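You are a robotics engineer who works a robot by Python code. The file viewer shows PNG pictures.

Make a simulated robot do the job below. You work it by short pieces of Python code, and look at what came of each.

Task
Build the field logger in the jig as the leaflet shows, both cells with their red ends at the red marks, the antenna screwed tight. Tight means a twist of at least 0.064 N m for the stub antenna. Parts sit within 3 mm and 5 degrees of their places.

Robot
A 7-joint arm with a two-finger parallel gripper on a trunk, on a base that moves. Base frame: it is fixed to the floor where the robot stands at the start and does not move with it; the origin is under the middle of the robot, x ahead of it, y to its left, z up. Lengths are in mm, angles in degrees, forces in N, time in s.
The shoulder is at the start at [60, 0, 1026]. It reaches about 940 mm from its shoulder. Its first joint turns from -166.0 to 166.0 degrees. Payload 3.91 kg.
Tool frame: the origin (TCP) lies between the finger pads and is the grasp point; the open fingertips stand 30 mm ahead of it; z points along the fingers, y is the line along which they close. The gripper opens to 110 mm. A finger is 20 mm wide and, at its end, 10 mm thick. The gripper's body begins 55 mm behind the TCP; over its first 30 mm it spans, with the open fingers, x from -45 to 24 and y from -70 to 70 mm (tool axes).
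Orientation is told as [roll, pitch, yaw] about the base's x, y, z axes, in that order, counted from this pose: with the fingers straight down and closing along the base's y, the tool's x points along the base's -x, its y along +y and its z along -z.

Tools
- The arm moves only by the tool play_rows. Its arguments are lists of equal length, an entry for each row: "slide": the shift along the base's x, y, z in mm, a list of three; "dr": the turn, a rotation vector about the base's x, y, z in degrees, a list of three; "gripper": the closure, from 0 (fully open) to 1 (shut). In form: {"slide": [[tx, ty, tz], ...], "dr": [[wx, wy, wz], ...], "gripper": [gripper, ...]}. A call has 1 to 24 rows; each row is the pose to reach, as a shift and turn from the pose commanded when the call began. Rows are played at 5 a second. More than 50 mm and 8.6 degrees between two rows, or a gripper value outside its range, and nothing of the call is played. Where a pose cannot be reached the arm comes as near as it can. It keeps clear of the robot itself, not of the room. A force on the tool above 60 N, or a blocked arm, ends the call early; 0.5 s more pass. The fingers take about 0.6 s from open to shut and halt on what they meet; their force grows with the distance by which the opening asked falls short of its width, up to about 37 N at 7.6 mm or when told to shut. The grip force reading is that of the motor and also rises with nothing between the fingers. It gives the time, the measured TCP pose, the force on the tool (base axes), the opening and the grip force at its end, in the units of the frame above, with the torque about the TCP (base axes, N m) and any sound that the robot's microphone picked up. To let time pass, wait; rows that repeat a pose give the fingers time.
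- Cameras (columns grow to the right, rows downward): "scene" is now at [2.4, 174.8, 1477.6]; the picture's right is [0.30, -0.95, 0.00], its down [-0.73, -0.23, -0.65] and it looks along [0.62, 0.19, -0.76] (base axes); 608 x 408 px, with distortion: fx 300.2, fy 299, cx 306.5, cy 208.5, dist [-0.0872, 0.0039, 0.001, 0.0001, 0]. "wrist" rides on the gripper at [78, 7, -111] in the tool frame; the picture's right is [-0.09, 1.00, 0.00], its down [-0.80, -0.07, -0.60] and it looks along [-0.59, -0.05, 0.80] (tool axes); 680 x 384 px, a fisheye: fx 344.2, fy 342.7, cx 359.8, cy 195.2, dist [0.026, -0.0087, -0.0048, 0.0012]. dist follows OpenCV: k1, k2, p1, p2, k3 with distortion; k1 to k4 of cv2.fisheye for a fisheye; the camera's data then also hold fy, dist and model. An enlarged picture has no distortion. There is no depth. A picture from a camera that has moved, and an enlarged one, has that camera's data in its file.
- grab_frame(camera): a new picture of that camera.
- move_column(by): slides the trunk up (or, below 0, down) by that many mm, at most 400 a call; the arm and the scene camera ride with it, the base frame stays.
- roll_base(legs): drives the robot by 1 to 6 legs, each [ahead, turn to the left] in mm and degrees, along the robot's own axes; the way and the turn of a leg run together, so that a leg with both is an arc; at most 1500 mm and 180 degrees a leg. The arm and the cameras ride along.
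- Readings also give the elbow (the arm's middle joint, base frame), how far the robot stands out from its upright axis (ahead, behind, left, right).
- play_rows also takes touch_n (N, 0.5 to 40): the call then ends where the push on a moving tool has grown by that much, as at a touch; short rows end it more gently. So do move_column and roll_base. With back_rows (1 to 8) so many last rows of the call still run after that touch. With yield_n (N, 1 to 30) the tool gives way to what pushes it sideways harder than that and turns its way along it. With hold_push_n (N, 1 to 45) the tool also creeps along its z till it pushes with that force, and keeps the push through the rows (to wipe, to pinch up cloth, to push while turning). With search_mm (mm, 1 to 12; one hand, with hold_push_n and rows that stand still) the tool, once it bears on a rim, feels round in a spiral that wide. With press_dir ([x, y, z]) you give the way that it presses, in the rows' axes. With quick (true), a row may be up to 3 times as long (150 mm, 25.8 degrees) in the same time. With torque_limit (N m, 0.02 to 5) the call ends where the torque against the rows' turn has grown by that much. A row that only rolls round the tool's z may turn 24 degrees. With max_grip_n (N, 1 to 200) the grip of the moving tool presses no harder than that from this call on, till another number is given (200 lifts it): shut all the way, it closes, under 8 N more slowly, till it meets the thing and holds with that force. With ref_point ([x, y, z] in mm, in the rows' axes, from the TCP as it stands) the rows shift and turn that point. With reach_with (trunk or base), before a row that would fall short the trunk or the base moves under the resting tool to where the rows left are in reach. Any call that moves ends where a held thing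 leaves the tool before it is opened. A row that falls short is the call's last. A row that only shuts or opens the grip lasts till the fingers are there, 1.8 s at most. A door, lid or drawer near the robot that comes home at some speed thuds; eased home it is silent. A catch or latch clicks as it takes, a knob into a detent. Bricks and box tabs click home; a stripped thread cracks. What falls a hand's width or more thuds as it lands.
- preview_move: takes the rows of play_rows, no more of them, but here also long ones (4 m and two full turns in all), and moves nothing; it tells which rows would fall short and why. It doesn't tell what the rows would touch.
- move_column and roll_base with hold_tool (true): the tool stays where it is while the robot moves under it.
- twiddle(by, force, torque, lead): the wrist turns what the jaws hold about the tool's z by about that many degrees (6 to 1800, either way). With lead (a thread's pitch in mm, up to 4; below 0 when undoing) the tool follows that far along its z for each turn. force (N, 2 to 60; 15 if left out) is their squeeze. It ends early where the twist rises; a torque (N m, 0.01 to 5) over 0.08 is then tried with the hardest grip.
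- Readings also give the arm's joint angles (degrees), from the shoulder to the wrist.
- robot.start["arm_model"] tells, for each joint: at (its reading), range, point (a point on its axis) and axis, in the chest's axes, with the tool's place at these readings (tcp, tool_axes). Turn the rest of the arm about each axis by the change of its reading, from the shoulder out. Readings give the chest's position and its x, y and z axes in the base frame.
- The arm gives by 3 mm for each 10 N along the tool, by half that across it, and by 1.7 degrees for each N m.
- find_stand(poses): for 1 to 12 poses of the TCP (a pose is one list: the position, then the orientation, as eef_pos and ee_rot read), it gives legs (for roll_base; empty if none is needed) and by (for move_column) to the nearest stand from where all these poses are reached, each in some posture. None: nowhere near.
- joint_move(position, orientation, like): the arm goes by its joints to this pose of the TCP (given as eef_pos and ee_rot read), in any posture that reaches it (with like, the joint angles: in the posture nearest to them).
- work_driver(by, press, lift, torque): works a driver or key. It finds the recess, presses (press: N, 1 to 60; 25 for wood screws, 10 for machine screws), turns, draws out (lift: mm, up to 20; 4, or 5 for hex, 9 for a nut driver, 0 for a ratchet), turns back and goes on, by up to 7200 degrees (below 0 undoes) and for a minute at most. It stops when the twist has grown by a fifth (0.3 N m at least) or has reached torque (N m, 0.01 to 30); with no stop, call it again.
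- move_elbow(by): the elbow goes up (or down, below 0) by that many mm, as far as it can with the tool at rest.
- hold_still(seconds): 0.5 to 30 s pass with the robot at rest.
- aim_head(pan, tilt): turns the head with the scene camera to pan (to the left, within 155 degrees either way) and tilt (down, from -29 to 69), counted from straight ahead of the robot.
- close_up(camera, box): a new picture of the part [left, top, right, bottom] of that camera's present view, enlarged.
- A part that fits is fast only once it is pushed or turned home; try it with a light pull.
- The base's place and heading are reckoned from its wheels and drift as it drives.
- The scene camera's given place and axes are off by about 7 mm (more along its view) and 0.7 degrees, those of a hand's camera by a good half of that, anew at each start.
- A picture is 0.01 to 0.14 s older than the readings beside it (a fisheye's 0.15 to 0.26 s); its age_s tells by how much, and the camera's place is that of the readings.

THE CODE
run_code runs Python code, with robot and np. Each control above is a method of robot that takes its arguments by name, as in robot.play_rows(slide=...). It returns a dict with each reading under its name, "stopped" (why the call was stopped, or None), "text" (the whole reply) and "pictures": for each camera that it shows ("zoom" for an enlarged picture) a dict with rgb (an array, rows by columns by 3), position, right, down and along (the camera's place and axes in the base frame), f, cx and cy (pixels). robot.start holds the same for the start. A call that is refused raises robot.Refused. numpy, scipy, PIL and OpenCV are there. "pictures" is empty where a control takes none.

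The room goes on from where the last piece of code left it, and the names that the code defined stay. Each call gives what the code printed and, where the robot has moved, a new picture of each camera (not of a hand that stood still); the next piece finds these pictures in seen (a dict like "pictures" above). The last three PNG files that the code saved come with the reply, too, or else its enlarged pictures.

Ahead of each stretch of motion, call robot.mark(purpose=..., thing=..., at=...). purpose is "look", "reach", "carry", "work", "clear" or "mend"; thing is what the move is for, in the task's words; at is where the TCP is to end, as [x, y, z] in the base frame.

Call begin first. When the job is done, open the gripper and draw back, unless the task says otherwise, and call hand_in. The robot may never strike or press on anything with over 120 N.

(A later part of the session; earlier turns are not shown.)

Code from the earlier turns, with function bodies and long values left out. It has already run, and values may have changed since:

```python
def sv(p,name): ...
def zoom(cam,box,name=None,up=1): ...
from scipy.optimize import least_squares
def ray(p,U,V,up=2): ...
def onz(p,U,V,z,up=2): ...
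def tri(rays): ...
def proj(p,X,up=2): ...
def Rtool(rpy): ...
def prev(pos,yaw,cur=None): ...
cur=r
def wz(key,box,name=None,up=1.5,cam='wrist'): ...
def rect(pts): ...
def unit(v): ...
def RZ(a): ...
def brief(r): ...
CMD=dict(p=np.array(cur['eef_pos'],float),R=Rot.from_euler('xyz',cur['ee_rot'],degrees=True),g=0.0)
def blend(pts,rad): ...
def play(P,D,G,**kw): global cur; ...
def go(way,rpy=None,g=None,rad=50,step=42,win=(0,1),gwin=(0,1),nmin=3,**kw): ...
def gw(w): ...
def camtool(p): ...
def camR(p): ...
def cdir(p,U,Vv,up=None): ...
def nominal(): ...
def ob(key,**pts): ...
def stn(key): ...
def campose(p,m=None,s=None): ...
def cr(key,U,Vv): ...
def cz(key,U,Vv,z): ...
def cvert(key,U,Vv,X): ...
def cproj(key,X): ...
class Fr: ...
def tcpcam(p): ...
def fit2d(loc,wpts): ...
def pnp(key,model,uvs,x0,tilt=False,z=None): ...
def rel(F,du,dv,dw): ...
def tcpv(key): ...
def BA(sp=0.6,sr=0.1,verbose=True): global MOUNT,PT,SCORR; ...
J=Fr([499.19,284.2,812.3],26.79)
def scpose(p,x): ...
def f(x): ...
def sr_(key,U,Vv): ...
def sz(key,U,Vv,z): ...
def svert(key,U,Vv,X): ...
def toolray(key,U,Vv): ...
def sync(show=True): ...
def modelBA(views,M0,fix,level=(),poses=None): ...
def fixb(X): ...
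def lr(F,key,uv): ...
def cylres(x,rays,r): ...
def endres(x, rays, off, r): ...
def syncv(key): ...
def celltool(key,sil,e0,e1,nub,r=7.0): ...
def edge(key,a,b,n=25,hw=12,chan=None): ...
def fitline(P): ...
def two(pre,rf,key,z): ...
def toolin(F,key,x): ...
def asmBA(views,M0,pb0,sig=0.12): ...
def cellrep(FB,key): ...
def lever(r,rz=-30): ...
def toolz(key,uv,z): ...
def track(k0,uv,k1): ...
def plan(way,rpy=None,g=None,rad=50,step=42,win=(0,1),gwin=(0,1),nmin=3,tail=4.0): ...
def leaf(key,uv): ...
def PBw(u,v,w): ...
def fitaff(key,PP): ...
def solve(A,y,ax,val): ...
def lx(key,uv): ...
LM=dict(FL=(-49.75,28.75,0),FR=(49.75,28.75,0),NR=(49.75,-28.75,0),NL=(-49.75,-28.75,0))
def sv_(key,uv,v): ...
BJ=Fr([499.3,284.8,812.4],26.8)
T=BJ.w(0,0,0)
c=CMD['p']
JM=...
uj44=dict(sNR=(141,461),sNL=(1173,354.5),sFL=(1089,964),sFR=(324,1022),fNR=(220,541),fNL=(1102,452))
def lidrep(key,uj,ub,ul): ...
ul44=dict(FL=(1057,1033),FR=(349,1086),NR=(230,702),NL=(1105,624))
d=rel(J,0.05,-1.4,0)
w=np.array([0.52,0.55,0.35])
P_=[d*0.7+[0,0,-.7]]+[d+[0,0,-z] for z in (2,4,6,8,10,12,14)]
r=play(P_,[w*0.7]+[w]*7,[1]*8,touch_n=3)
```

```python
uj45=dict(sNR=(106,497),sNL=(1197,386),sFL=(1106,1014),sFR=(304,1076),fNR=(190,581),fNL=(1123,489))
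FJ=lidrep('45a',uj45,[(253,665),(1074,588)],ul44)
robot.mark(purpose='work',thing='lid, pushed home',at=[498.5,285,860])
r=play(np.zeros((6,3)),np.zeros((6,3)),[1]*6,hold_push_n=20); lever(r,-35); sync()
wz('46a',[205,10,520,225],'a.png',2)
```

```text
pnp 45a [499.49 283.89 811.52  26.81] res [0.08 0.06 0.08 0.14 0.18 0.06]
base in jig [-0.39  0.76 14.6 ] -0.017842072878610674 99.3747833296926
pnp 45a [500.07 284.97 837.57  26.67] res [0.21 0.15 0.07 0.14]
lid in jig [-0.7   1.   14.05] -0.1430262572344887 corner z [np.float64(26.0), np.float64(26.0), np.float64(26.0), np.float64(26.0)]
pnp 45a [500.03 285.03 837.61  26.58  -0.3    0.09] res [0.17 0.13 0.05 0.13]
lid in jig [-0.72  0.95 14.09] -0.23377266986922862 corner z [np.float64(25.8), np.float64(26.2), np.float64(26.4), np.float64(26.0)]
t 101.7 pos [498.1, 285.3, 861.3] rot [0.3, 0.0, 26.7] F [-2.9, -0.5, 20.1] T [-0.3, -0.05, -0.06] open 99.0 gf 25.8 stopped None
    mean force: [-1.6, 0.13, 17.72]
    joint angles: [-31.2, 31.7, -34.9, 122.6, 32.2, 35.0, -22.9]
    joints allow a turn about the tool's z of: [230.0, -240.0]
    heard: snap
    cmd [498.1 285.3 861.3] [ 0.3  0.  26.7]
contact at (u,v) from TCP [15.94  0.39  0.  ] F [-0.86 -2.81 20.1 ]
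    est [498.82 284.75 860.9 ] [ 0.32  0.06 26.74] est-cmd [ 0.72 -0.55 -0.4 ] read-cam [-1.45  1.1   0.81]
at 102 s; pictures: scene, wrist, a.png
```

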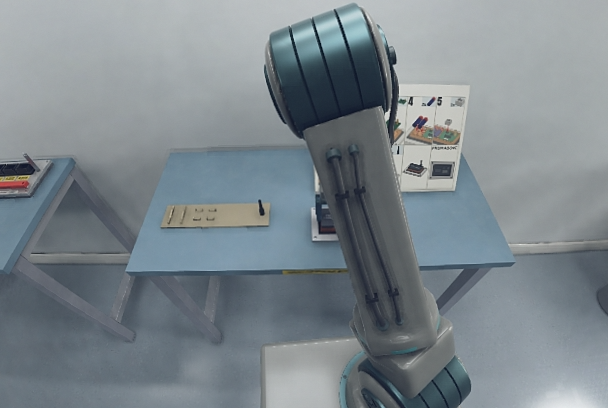

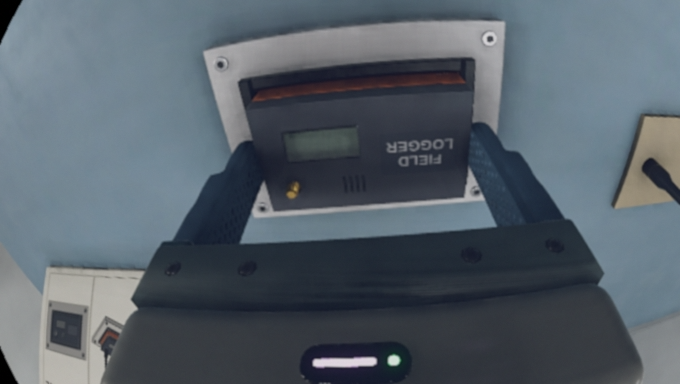

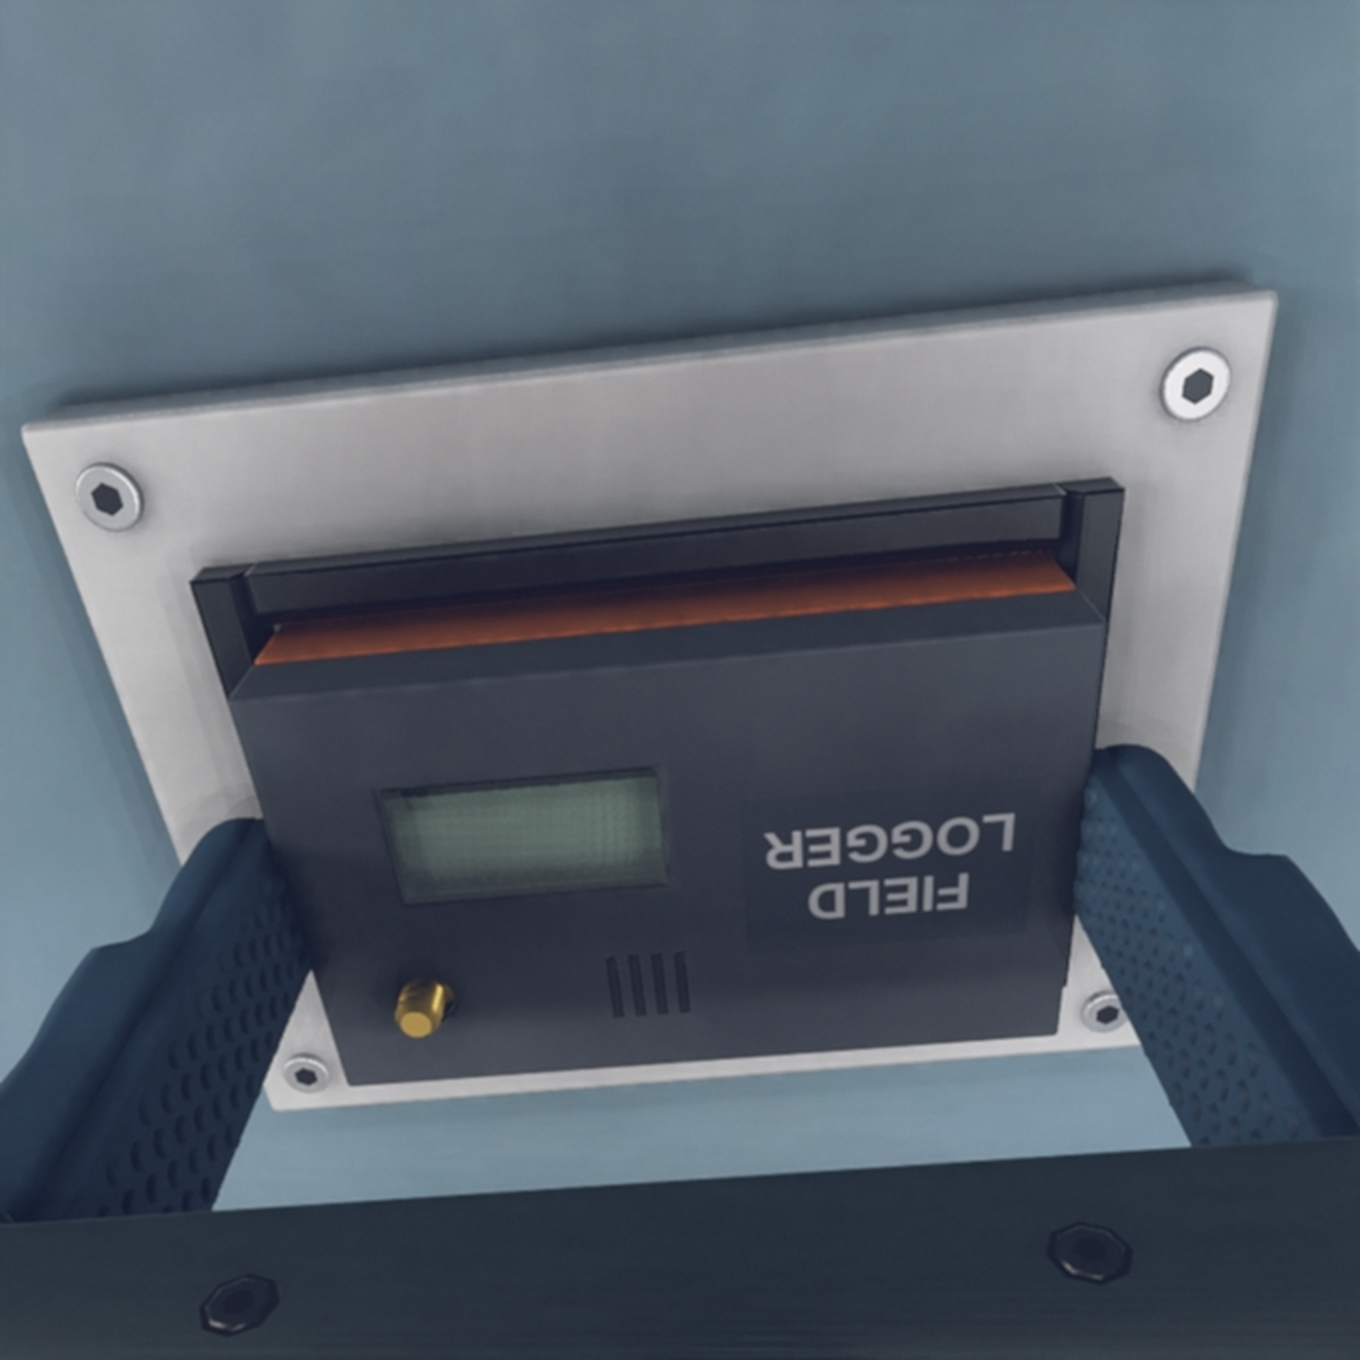

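```python
robot.mark(purpose='clear',thing='lid',at=[498.5,285,862])
play([[0,0,6.5],[0,0,6.5]],np.zeros((2,3)),[1,gw(108)]); sync()
T=np.array([440.0,490.5,874.])
robot.mark(purpose='reach',thing='antenna',at=[440,490.5,841])
c=CMD['p']
go([[c[0],c[1],925],[T[0],T[1],925],T],[0,0,26.8],gw(30),rad=26,step=38,gwin=(.15,.62)); sync()
wz('47a',[315,85,415,215],'a.png',1.5)
wz('47s',[312,200,368,240],'b.png',2,'scene')
```

```text
t 102.7 pos [498.1, 285.1, 861.2] rot [0.4, 0.1, 26.6] F [-0.4, -0.1, -1.2] T [0.0, -0.01, -0.02] open 108.1 gf 0.1 stopped None
    joint angles: [-30.9, 31.4, -34.7, 122.8, 32.3, 34.9, -23.1]
    joints allow a turn about the tool's z of: [230.0, -240.0]
    cmd [498.82 284.75 867.4 ] [ 0.32  0.06 26.74]
    est [499.16 284.77 861.1 ] [ 0.44  0.1  26.73] est-cmd [ 0.34  0.02 -6.29] read-cam [-2.13  0.66  0.19]
t 105.4 pos [438.4, 491.4, 872.5] rot [0.0, 0.1, 26.9] F [0.2, 0.5, -0.3] T [0.02, 0.05, -0.01] open 30.0 gf 0.1 stopped None
    joint angles: [-49.6, 40.9, -33.1, 101.3, 29.5, 46.8, 6.0]
    joints allow a turn about the tool's z of: [190.0, -250.0]
    cmd [440.  490.5 874. ] [ 0.   0.  26.8]
    est [438.92 491.62 873.15] [ 0.02  0.12 26.89] est-cmd [-1.08  1.12 -0.85] read-cam [-1.04 -0.45 -1.29]
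at 105 s; pictures: scene, wrist, a.png, b.png
```

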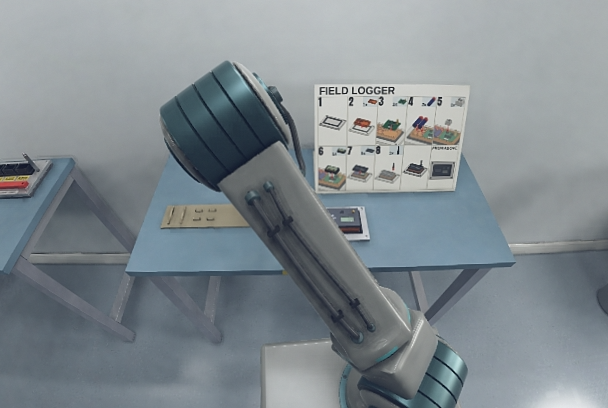

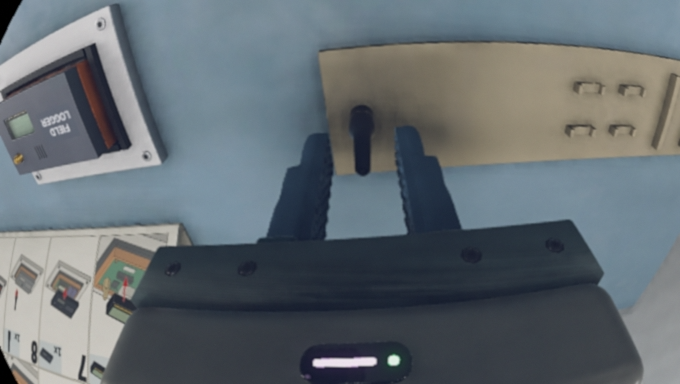

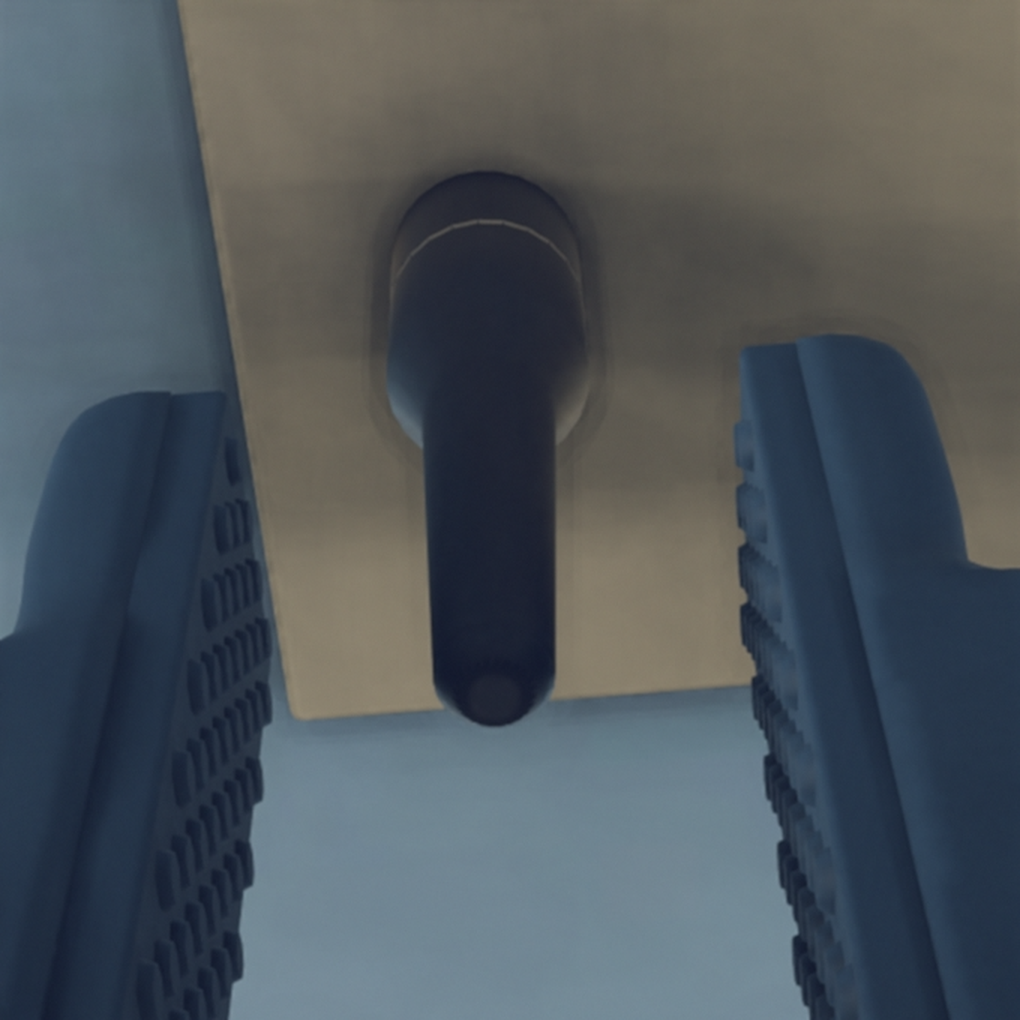

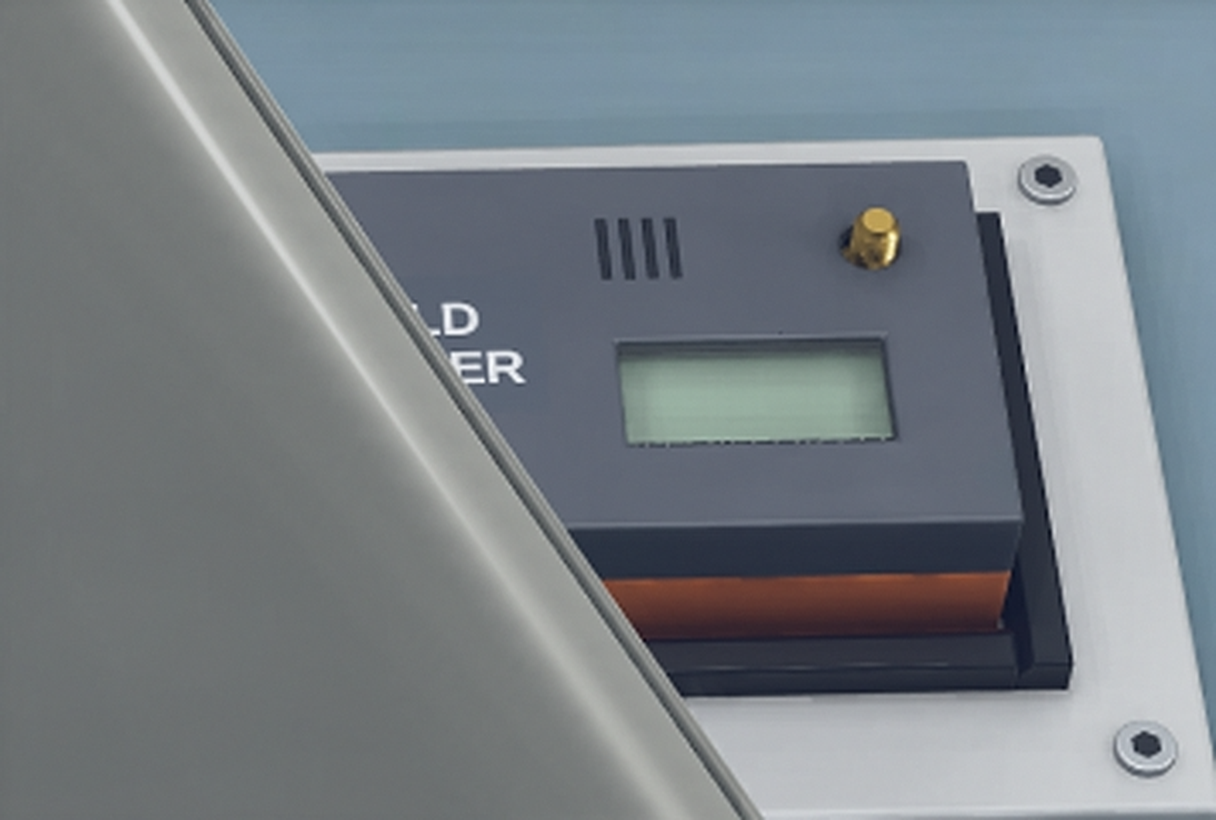

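```python
def circ(key,uvs,z):
    P=np.array([cz(key,*u,z)[:2] for u in uvs]); s=least_squares(lambda x:np.linalg.norm(P-x[:2],axis=1)-x[2],[*P.mean(0),7]); return s.x,s.fun
eb=[(405,216),(425,193),(455,176),(487,171),(520,176),(549,193),(570,218)]
print(circ('47a',eb,806.3))
def vcyl(key,uvs,z,r):
    rs=[cr(key,*u) for u in uvs]; P=np.array([cz(key,*u,z)[:2] for u in eb])
    return rs
rs=[cr('47a',*u) for u in [(390,300),(388,360),(583,300),(586,355)]]
P=np.array([cz('47a',*u,806.3)[:2] for u in eb])
def f(x): return np.r_[np.linalg.norm(P-x[:2],axis=1)-x[2],[abs((o[:2]-x[:2])@unit([-d[1],d[0]]))-x[2] for o,d in rs]]
s=least_squares(f,[440,490,7]); print(s.x,s.fun); AN=np.r_[s.x[:2],806.3]
print('tip',cvert('47a',495,698,AN),'shoulder',cvert('47a',487,368,AN))
near=AN-np.r_[unit(AN[:2]-cr('47a',0,0)[0][:2])*s.x[2],0]; print('line',cvert('47a',487,221,near))
print('stem r',np.linalg.norm(cz('47a',424,440,835)-cz('47a',556,440,835))/2)
print(tcpv('47a')[0])
```

```text
(array([439.31, 491.37,   6.99]), array([ 0.01, -0.01,  0.01, -0.02,  0.03, -0.01,  0.  ]))
[439.23 491.3    6.9 ] [ 0.01 -0.02 -0.02 -0.04  0.03  0.02  0.07  0.07 -0.05  0.02 -0.08]
tip [439.13 491.52 866.37] shoulder [439.24 491.27 824.56]
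line [432.81 488.75 815.6 ]
stem r 4.330967128314173
[439.44 491.85 873.79]
at 105 s; pictures: none, as the robot has not moved
```

```python
syncv('47a')
T=np.array([439.25,491.35,840.6])
go([T+[0,0,20],T],[0,0,26.8],gw(21),rad=5,step=10,win=(0,.5),touch_n=4); sync()
wz('48a',[315,110,415,240],'a.png',1.5)
```

```text
tcpv [439.44 491.85 873.79] [ 0.03  0.15 26.88]
t 107.2 pos [440.9, 488.8, 840.7] rot [-0.1, -0.5, 26.8] F [-0.5, 0.2, -0.5] T [0.0, 0.01, 0.01] open 20.8 gf 0.1 stopped None
    joint angles: [-48.8, 44.1, -32.0, 102.1, 32.4, 43.0, 3.7]
    joints allow a turn about the tool's z of: [190.0, -250.0]
    cmd [439.25 491.35 840.6 ] [ 0.   0.  26.8]
    est [440.97 489.7  840.64] [-0.11 -0.46 26.84] est-cmd [ 1.72 -1.65  0.04] read-cam [-0.14 -1.8   0.11]
at 107 s; pictures: scene, wrist, a.png
```

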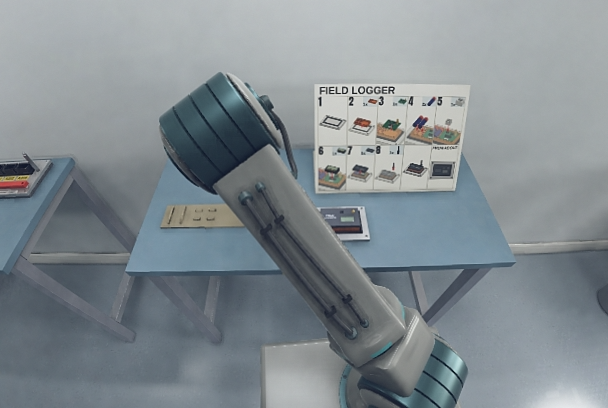

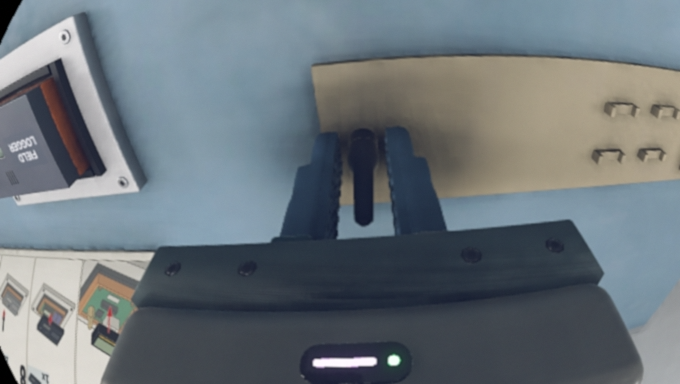

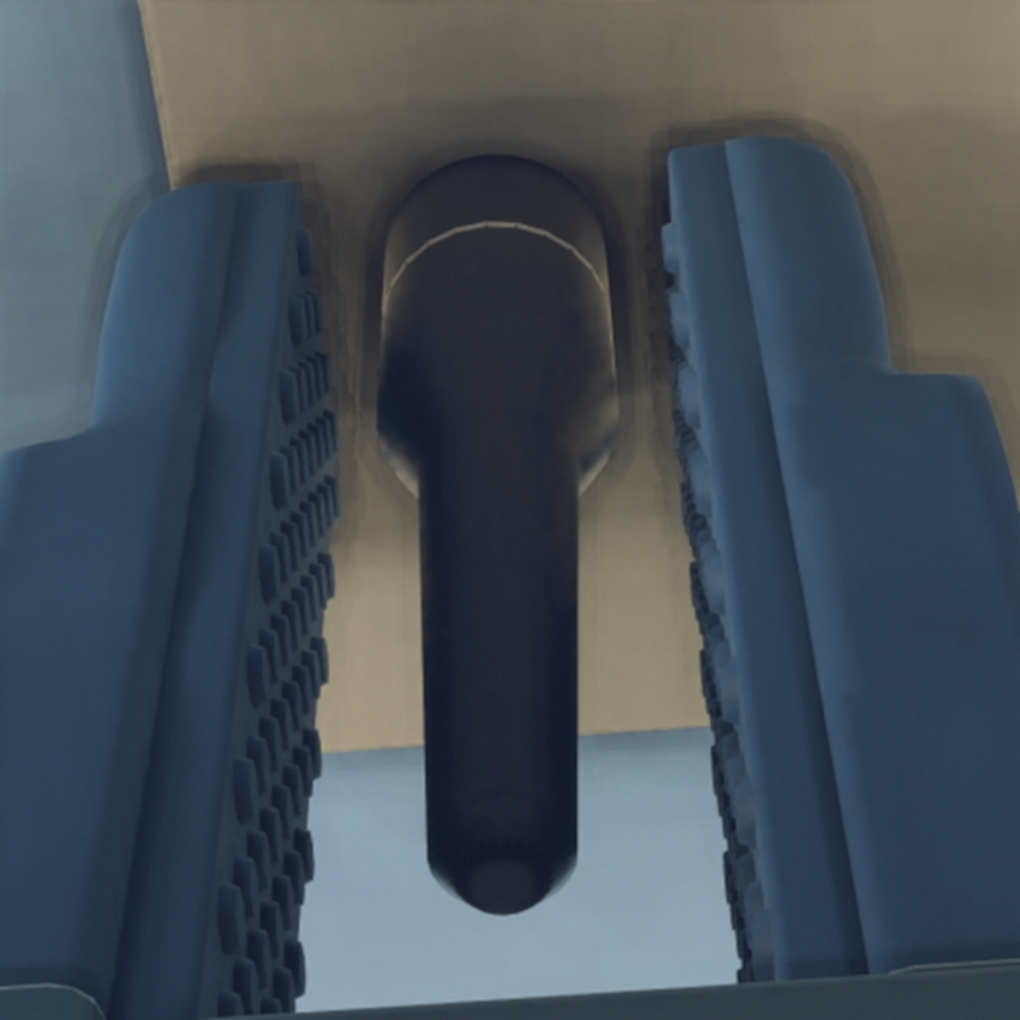

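```python
def anttool(key,eb,sides,tip,zb):
    P=np.array([toolz(key,u,zb)[:2] for u in eb]); rs=[toolray(key,*u) for u in sides]
    def f(x): return np.r_[np.linalg.norm(P-x[:2],axis=1)-x[2],[abs((o[:2]-x[:2])@unit([-d[1],d[0]]))-x[2] for o,d in rs]]
    s=least_squares(f,[0,0,7]); print('zb',zb,'bottom centre, r',s.x,'tip',toolz(key,tip,zb-60.0),np.abs(s.fun).max().round(2)); return s.x
eb48=[(402,204),(428,176),(460,160),(495,154),(530,160),(563,177),(590,205)]
for zb in (33.5,34.3,35.1): anttool('48a',eb48,[(382,310),(378,400),(612,320),(618,400)],(503,882),zb)
```

```text
zb 33.5 bottom centre, r [1.59 0.12 6.87] tip [  2.14   0.12 -26.5 ] 0.07
zb 34.3 bottom centre, r [1.17 0.09 6.91] tip [  1.43   0.07 -25.7 ] 0.07
zb 35.1 bottom centre, r [0.75 0.06 6.95] tip [  0.73   0.01 -24.9 ] 0.07
at 107 s; pictures: none, as the robot has not moved
```

```python
d=rel(J,-0.1,-1.15,0); w=[0.1,0.4,0]
play([d,d,d,d],[w]*4,[gw(21),gw(21),1,1],max_grip_n=18); sync()
wz('49a',[315,110,415,240],'a.png',1.5)
```

```text
t 108.6 pos [438.1, 490.4, 840.2] rot [0.4, 0.1, 26.9] F [0.5, 0.0, 1.1] T [-0.02, 0.01, 0.01] open 13.3 gf 16.0 stopped None
    mean force: [0.0, -0.24, 0.43]
    joint angles: [-48.4, 44.0, -31.6, 102.1, 32.7, 43.2, 3.3]
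    joints allow a turn about the tool's z of: [190.0, -250.0]
    cmd [439.9  489.27 840.64] [ 0.16 -0.15 26.84]
    est [439.07 490.06 840.1 ] [ 0.49  0.17 26.93] est-cmd [-0.83  0.79 -0.54] read-cam [-1.94  0.69  0.19]
at 109 s; pictures: scene, wrist, a.png
```

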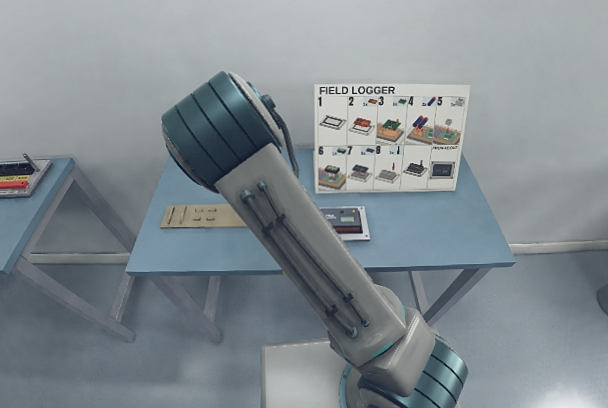

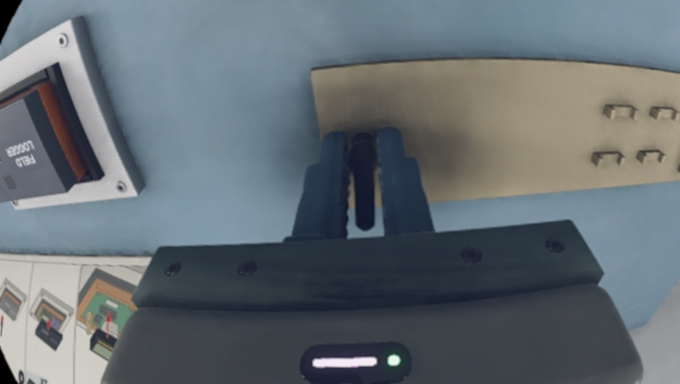

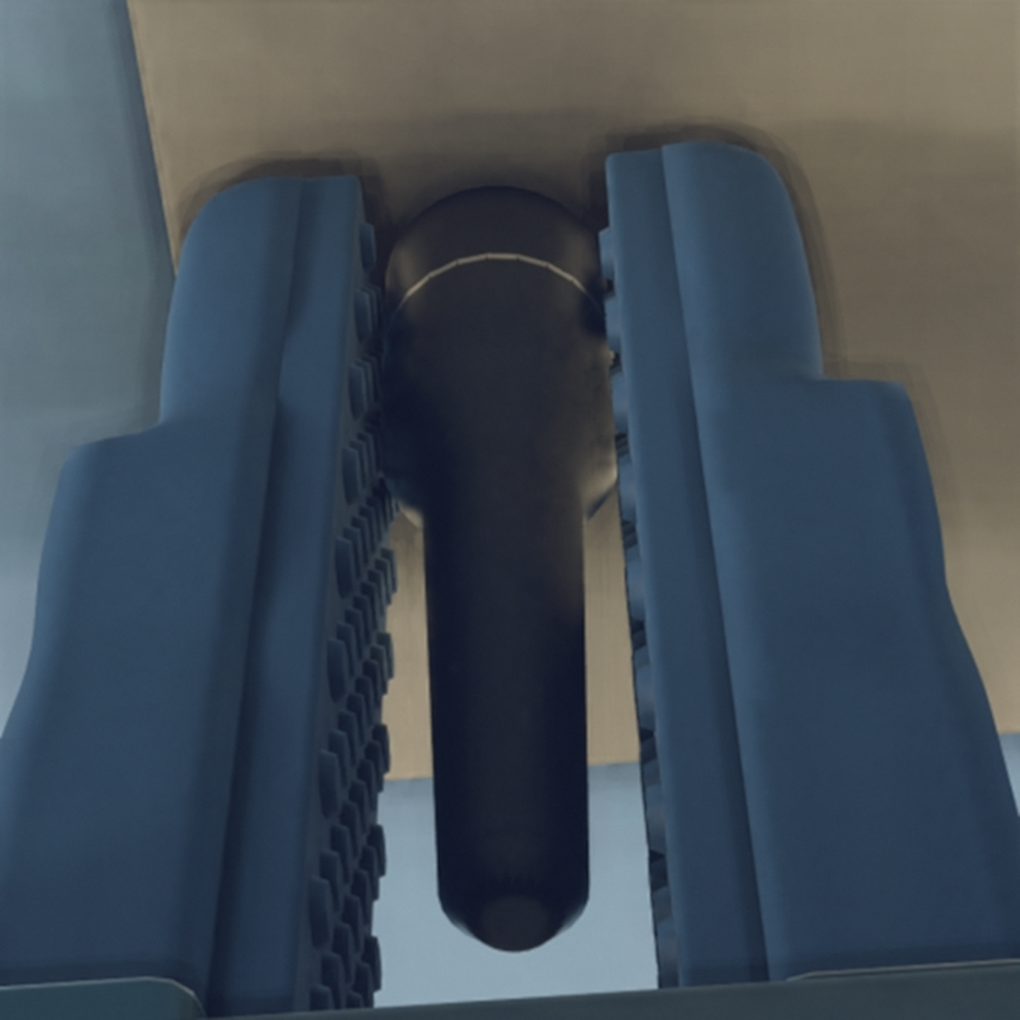

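```python
eb49=[(408,229),(432,206),(463,191),(498,185),(533,191),(565,207),(588,228)]
for zb in (33.3,33.8,34.3): x=anttool('49a',eb49,[(382,420),(618,440)],(515,922),zb)
ANT=anttool('49a',eb49,[(382,420),(618,440)],(515,922),33.7)
uj46=dict(sNR=(107.5,498.5),sNL=(1198,386),sFL=(1107,1014),sFR=(305.5,1076.5),fNR=(191,582),fNL=(1124,489))
FJ=pnp('46a',JM,uj46,[499,284,812,27])
o,d=cr('46a',416.5,1024); r1=(FJ.loc(o),FJ.M.T@d)
# scene ray, tied to the two visible jig screws
off=np.mean([J.loc(sz('47s',*u,813.8))-JM[n] for n,u in (('sFR',(1048,175)),('sNR',(1147,743)))],0); print('scene off',off)
o,d=sr_('47s',877,220); r2=(J.loc(o)-off,J.M.T@d)
POST,e=tri([r1,r2]); print('post in jig',POST,e,r1[0]+r1[1]*(31.7-r1[0][2])/r1[1][2],'tcp',FJ.loc(tcpv('46a')[0]))
```

```text
zb 33.3 bottom centre, r [-0.28  0.08  6.79] tip [ -0.11   0.47 -26.7 ] 0.05
zb 33.8 bottom centre, r [-0.55  0.06  6.81] tip [ -0.56   0.43 -26.2 ] 0.05
zb 34.3 bottom centre, r [-0.82  0.04  6.83] tip [ -1.01   0.4  -25.7 ] 0.05
zb 33.7 bottom centre, r [-0.49  0.06  6.81] tip [ -0.47   0.44 -26.3 ] 0.05
pnp 46a [499.59 283.85 811.4   26.82] res [0.03 0.06 0.03 0.11 0.14 0.09]
scene off [-0.22 -0.06  0.  ]
post in jig [35.11 13.95 33.72] [0.09, 0.09] [35.8 15.5 31.7] tcp [-0.33  0.12 49.09]
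at 109 s; pictures: none, as the robot has not moved
```

```python
POST=np.array([35.8,15.4,31.7])
T=np.array([498.9,284.8,0])+rel(J,35.8+0.33,15.4-0.12-0.4,0); T[2]=883.5; print(T)
robot.mark(purpose='carry',thing='antenna',at=[T[0],T[1],875])
c=CMD['p']
go([[c[0],c[1],912],[T[0],T[1],912],T],[0.1,0,26.8],rad=26,step=36); sync()
wz('50a',[265,0,585,205],'a.png',2)
wz('50b',[315,85,415,185],'b.png',1.5)
```

```text
[528.47 259.25 883.5 ]
t 111.8 pos [527.6, 259.1, 884.3] rot [0.1, 0.1, 27.0] F [-0.3, -0.4, 0.2] T [-0.01, -0.01, -0.02] open 13.3 gf 15.2 stopped None
    joint angles: [-27.8, 30.1, -37.1, 120.0, 29.0, 38.8, -25.0]
    joints allow a turn about the tool's z of: [230.0, -230.0]
    cmd [528.47 259.25 883.5 ] [ 0.1  0.  26.8]
    est [528.36 259.49 883.97] [ 0.12  0.07 26.96] est-cmd [-0.11  0.24  0.47] read-cam [-1.52 -0.79  0.66]
at 112 s; pictures: scene, wrist, a.png, b.png
```

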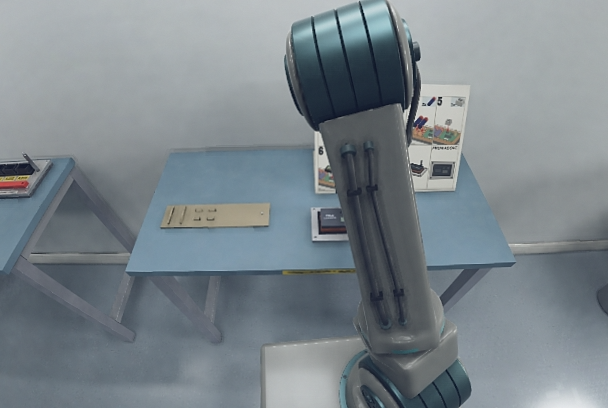

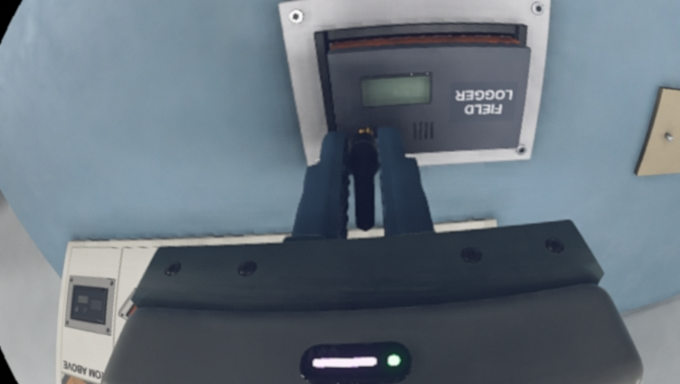

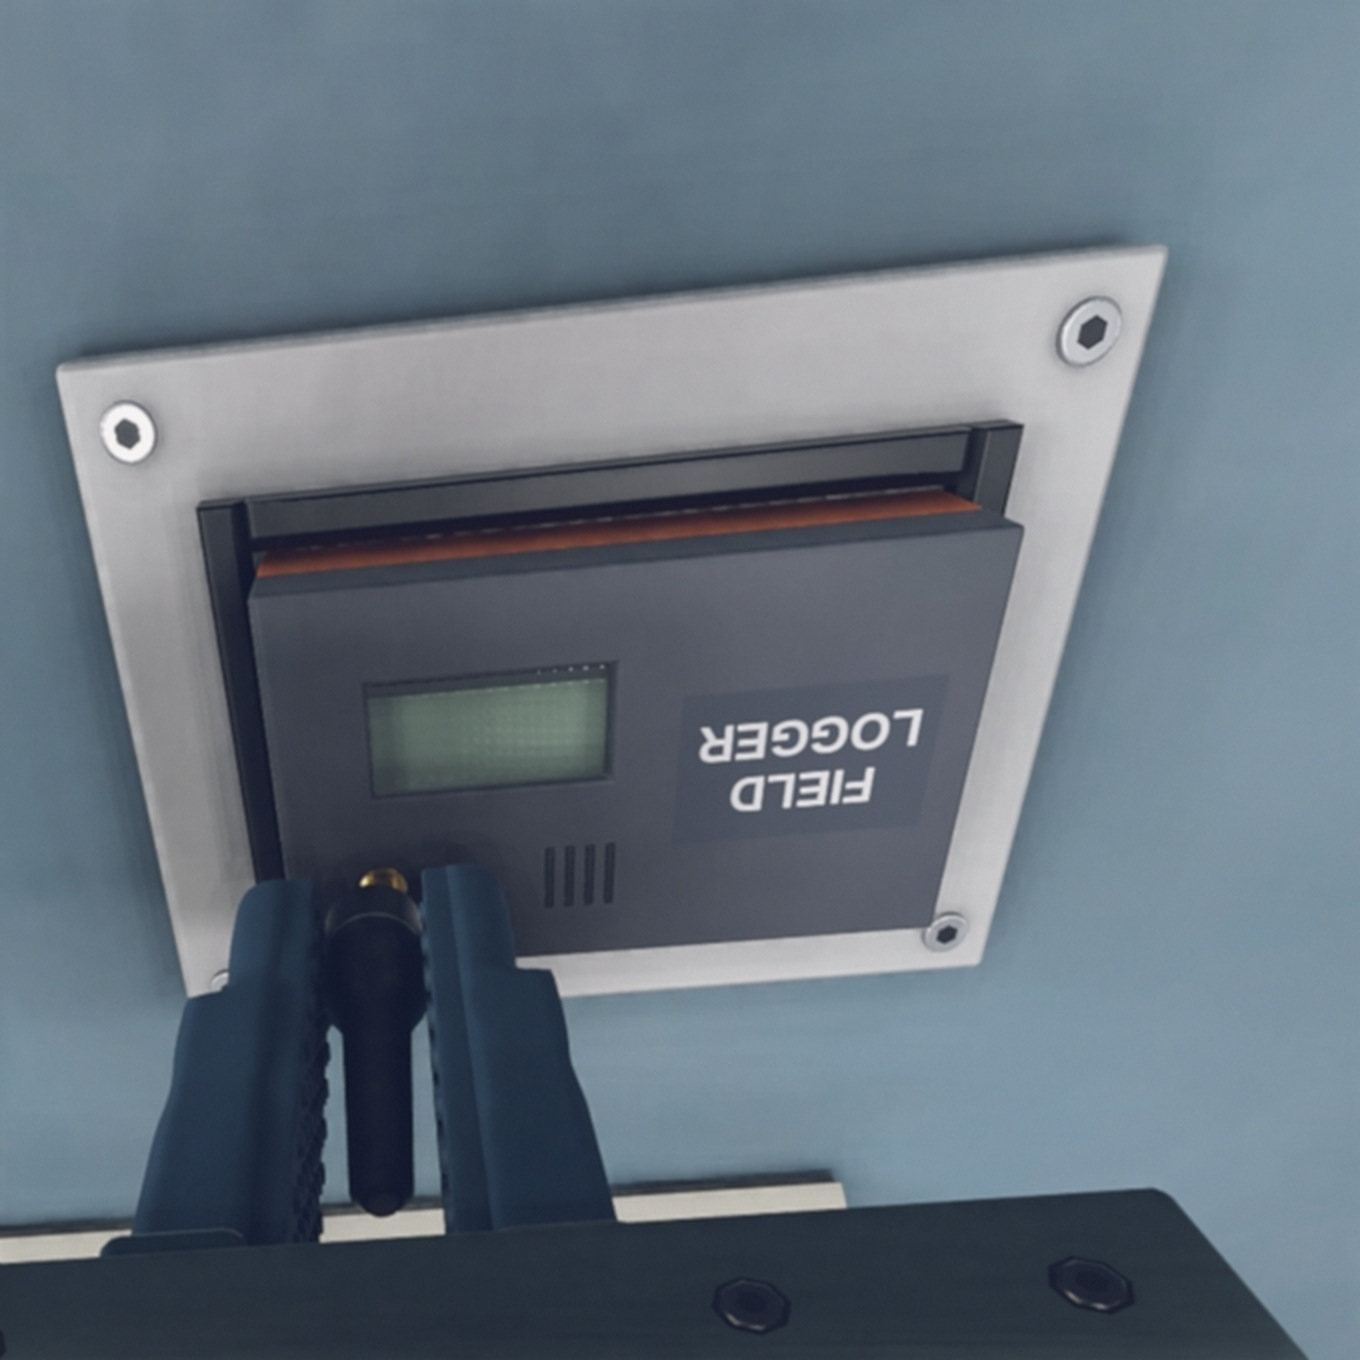

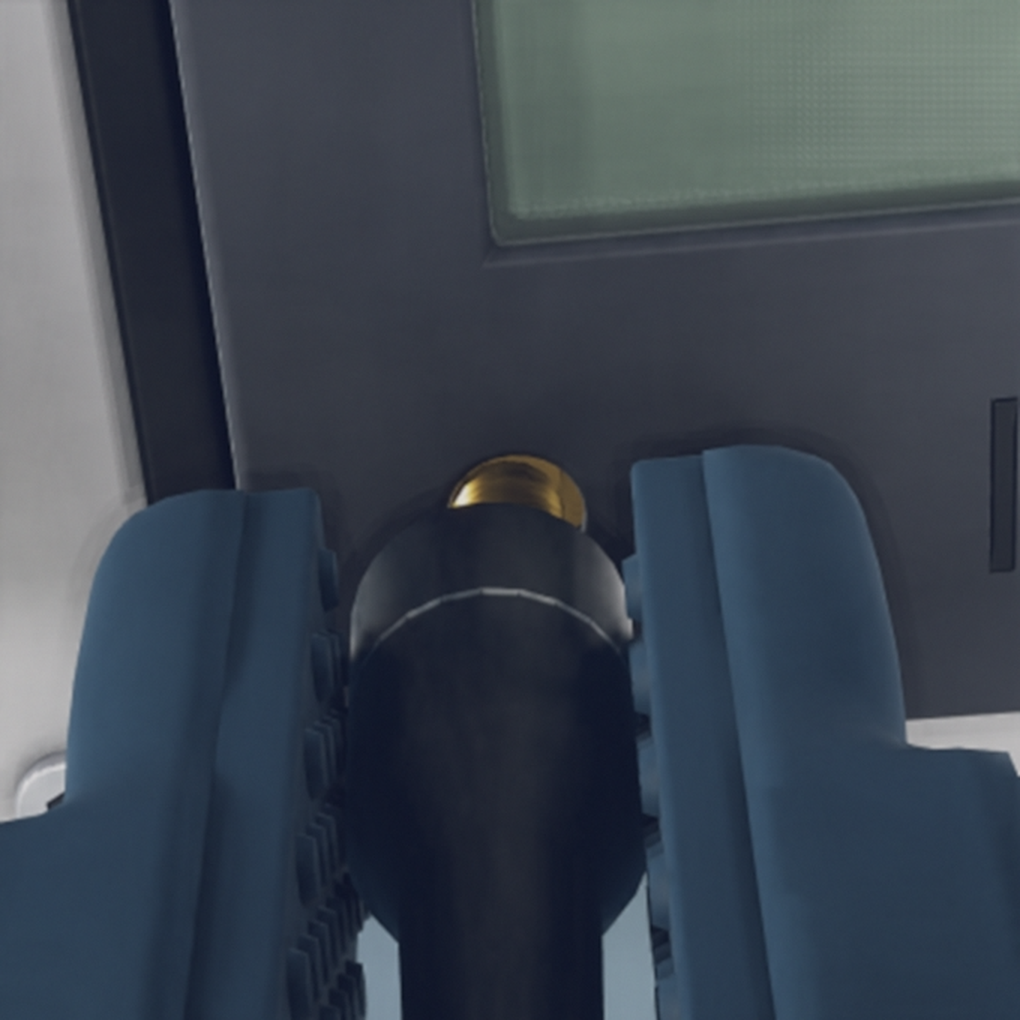

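```python
print(JM); print(POST); print(CMD); print(brief(cur))
```

```text
{'sFL': (-65.95, 45.9, 1.5), 'sFR': (65.95, 45.9, 1.5), 'sNR': (65.95, -45.9, 1.5), 'sNL': (-65.95, -45.9, 1.5), 'fFL': (-57.35, 36.3, 6), 'fFR': (57.35, 36.3, 6), 'fNR': (57.35, -36.3, 6), 'fNL': (-57.35, -36.3, 6)}
[35.8 15.4 31.7]
{'p': array([528.36, 259.49, 883.97]), 'R': Rotation.from_matrix(array([[ 0.89, -0.45,  0.  ],
                            [ 0.45,  0.89, -0.  ],
                            [-0.  ,  0.  ,  1.  ]])), 'g': 1.0}
t 111.8 pos [527.6, 259.1, 884.3] rot [0.1, 0.1, 27.0] F [-0.3, -0.4, 0.2] T [-0.01, -0.01, -0.02] open 13.3 gf 15.2 stopped None
    joint angles: [-27.8, 30.1, -37.1, 120.0, 29.0, 38.8, -25.0]
    joints allow a turn about the tool's z of: [230.0, -230.0]
None
at 112 s; pictures: none, as the robot has not moved
```

```python
uv={'sNR':(128,433),'sNL':(1092,332),'sFL':(946,934),'fNR':(197,508),'fNL':(1023,425)}
FJ=pnp('50a',JM,uv,[499,284,812,27])
print(toolin(FJ,'50a',[-0.5,0.06,33.7]))
FJ2=pnp('50a',JM,uv,[499,284,812,27],z=812.3)
print(toolin(FJ2,'50a',[-0.5,0.06,33.7]))
print(LM)
wz('51a',[265,0,585,205],'a.png',2)
wz('51b',[315,85,415,185],'b.png',1.5)
```

```text
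pnp 50a [499.66 286.09 811.19  26.68] res [0.01 0.08 0.09 0.06 0.07]
[36.5  15.04 38.76]
pnp 50a [499.57 285.8  812.    26.68] res [0.43 0.31 0.4  0.44 0.37]
[36.28 15.25 37.64]
{'FL': (-49.75, 28.75, 0), 'FR': (49.75, 28.75, 0), 'NR': (49.75, -28.75, 0), 'NL': (-49.75, -28.75, 0)}
at 112 s; pictures: a.png, b.png
```

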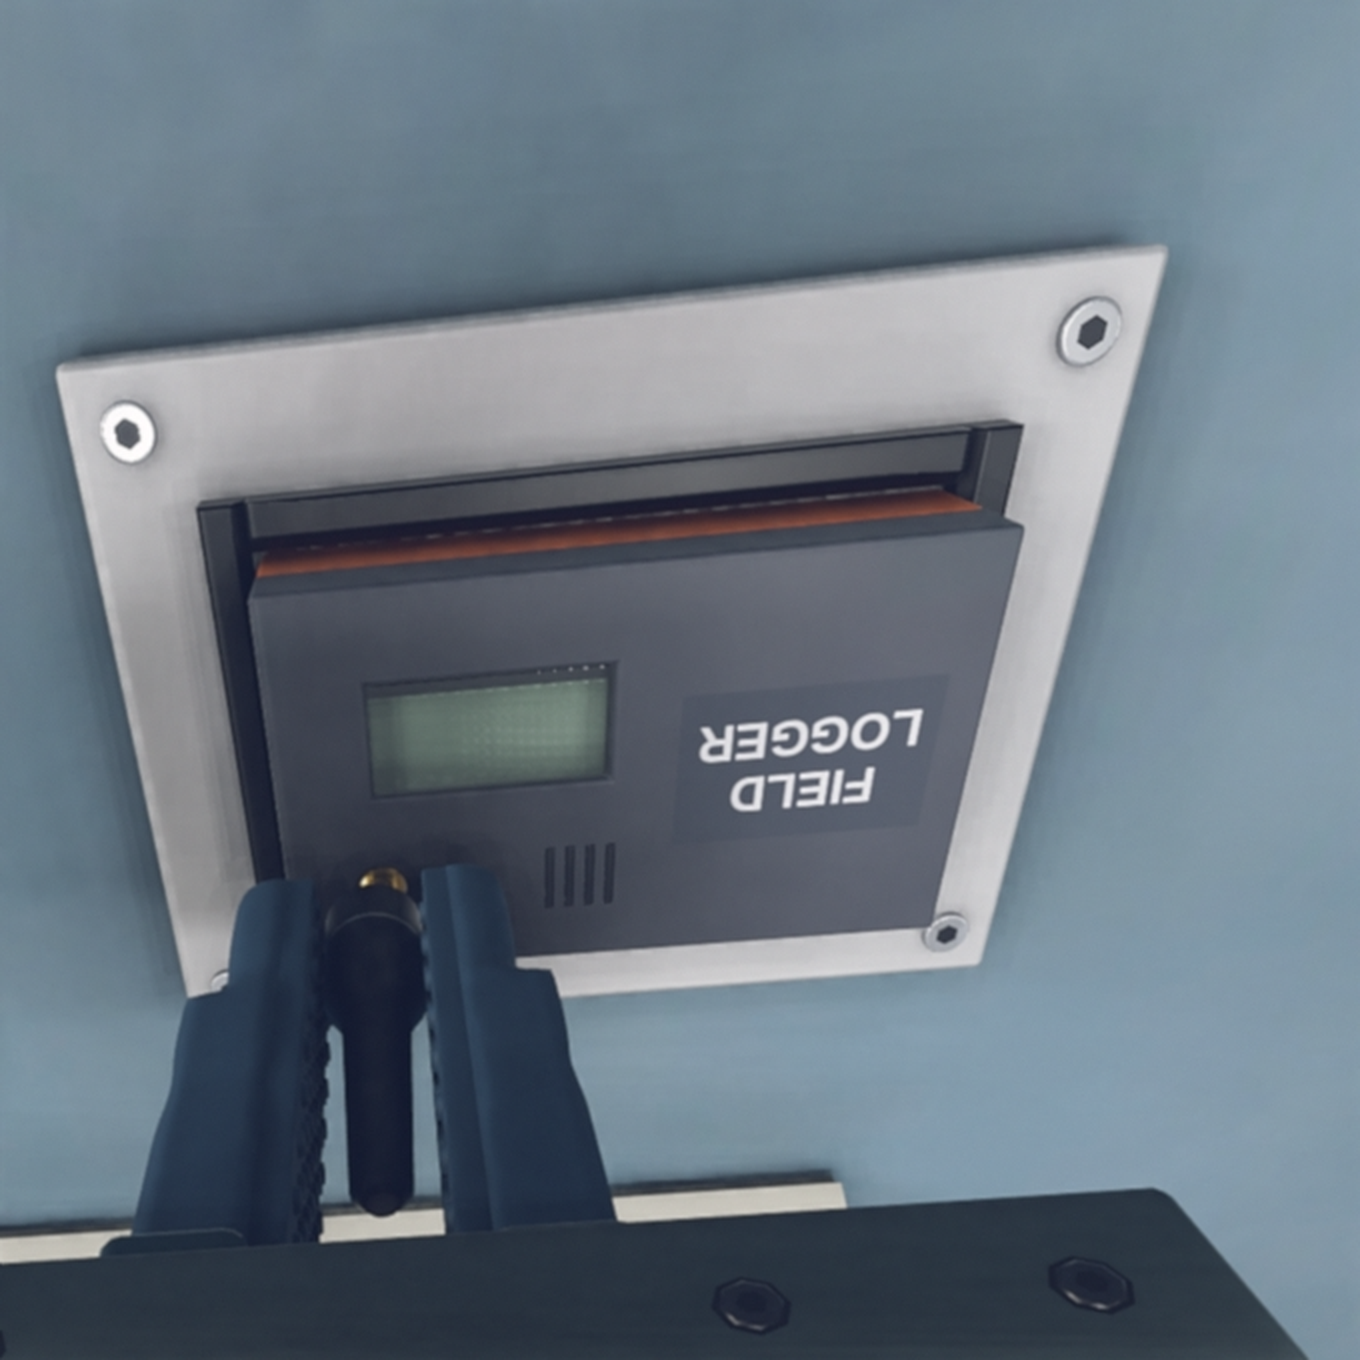

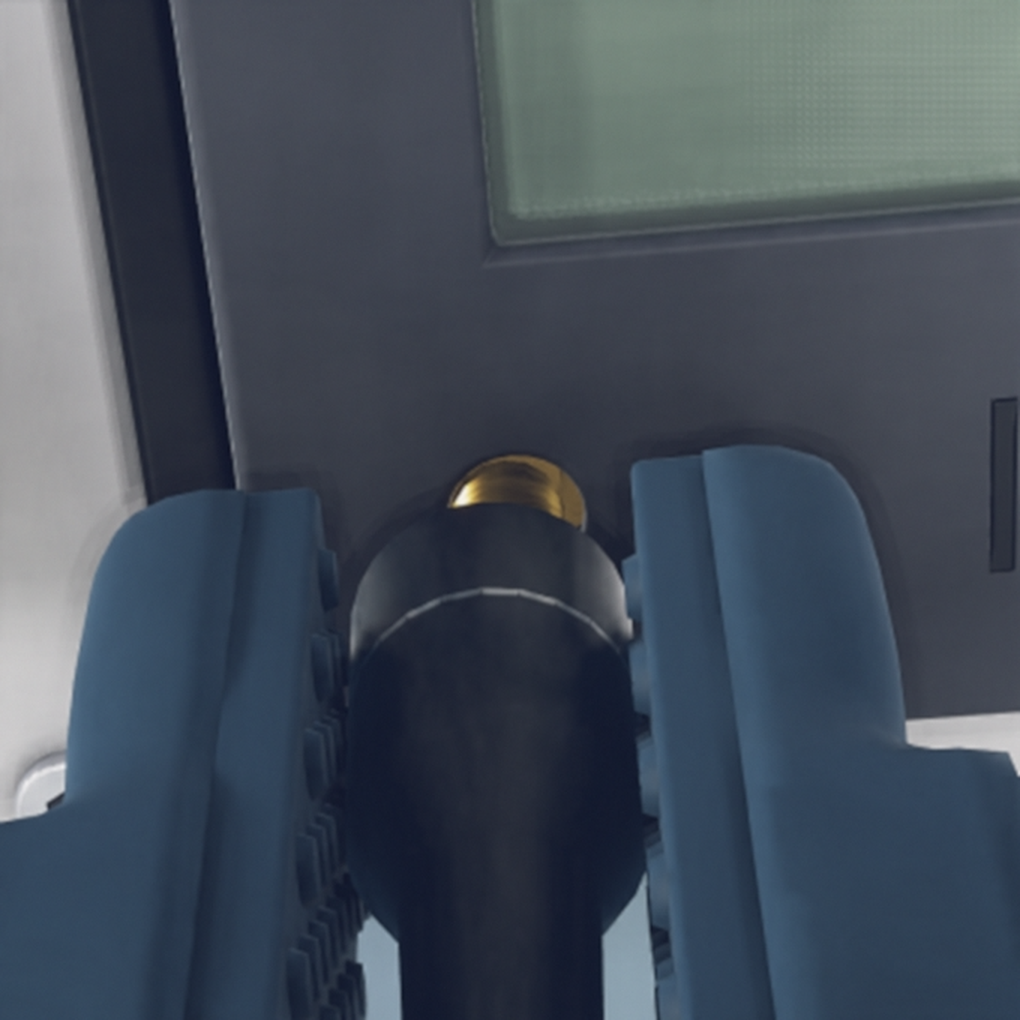

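```python
robot.mark(purpose='carry',thing='antenna',at=[527.5,259.5,873.0])
P=[rel(J,-0.8,0.4,-z) for z in (2.5,5,7,9,11,13,14.5)]
r=play(P,np.zeros((len(P),3)),[1]*len(P),touch_n=3)
sync()
wz('52a',[265,0,585,205],'a.png',2)
wz('52b',[315,85,415,185],'b.png',1.5)
```

```text
t 113.2 pos [528.2, 259.9, 878.2] rot [0.1, 0.0, 27.0] F [-0.3, 0.7, 0.3] T [0.0, 0.02, -0.03] open 13.3 gf 15.8 stopped stopped in row 5: the force on the tool changed by as much as was asked; the commanded pose now lies on the row's line, as far along as the tool got
    joint angles: [-27.1, 30.9, -36.2, 120.1, 29.8, 37.9, -25.6]
    joints allow a turn about the tool's z of: [230.0, -230.0]
    stopped in row 5: the force on the tool changed by as much as was asked; the commanded pose now lies on the row's line, as far along as the tool got
    cmd [528.2 259.9 878.2] [ 0.1  0.  27. ]
    est [528.38 259.64 877.69] [ 0.14  0.03 27.02] est-cmd [ 0.18 -0.26 -0.51] read-cam [-0.36  0.51  1.01]
at 113 s; pictures: scene, wrist, a.png, b.png
```

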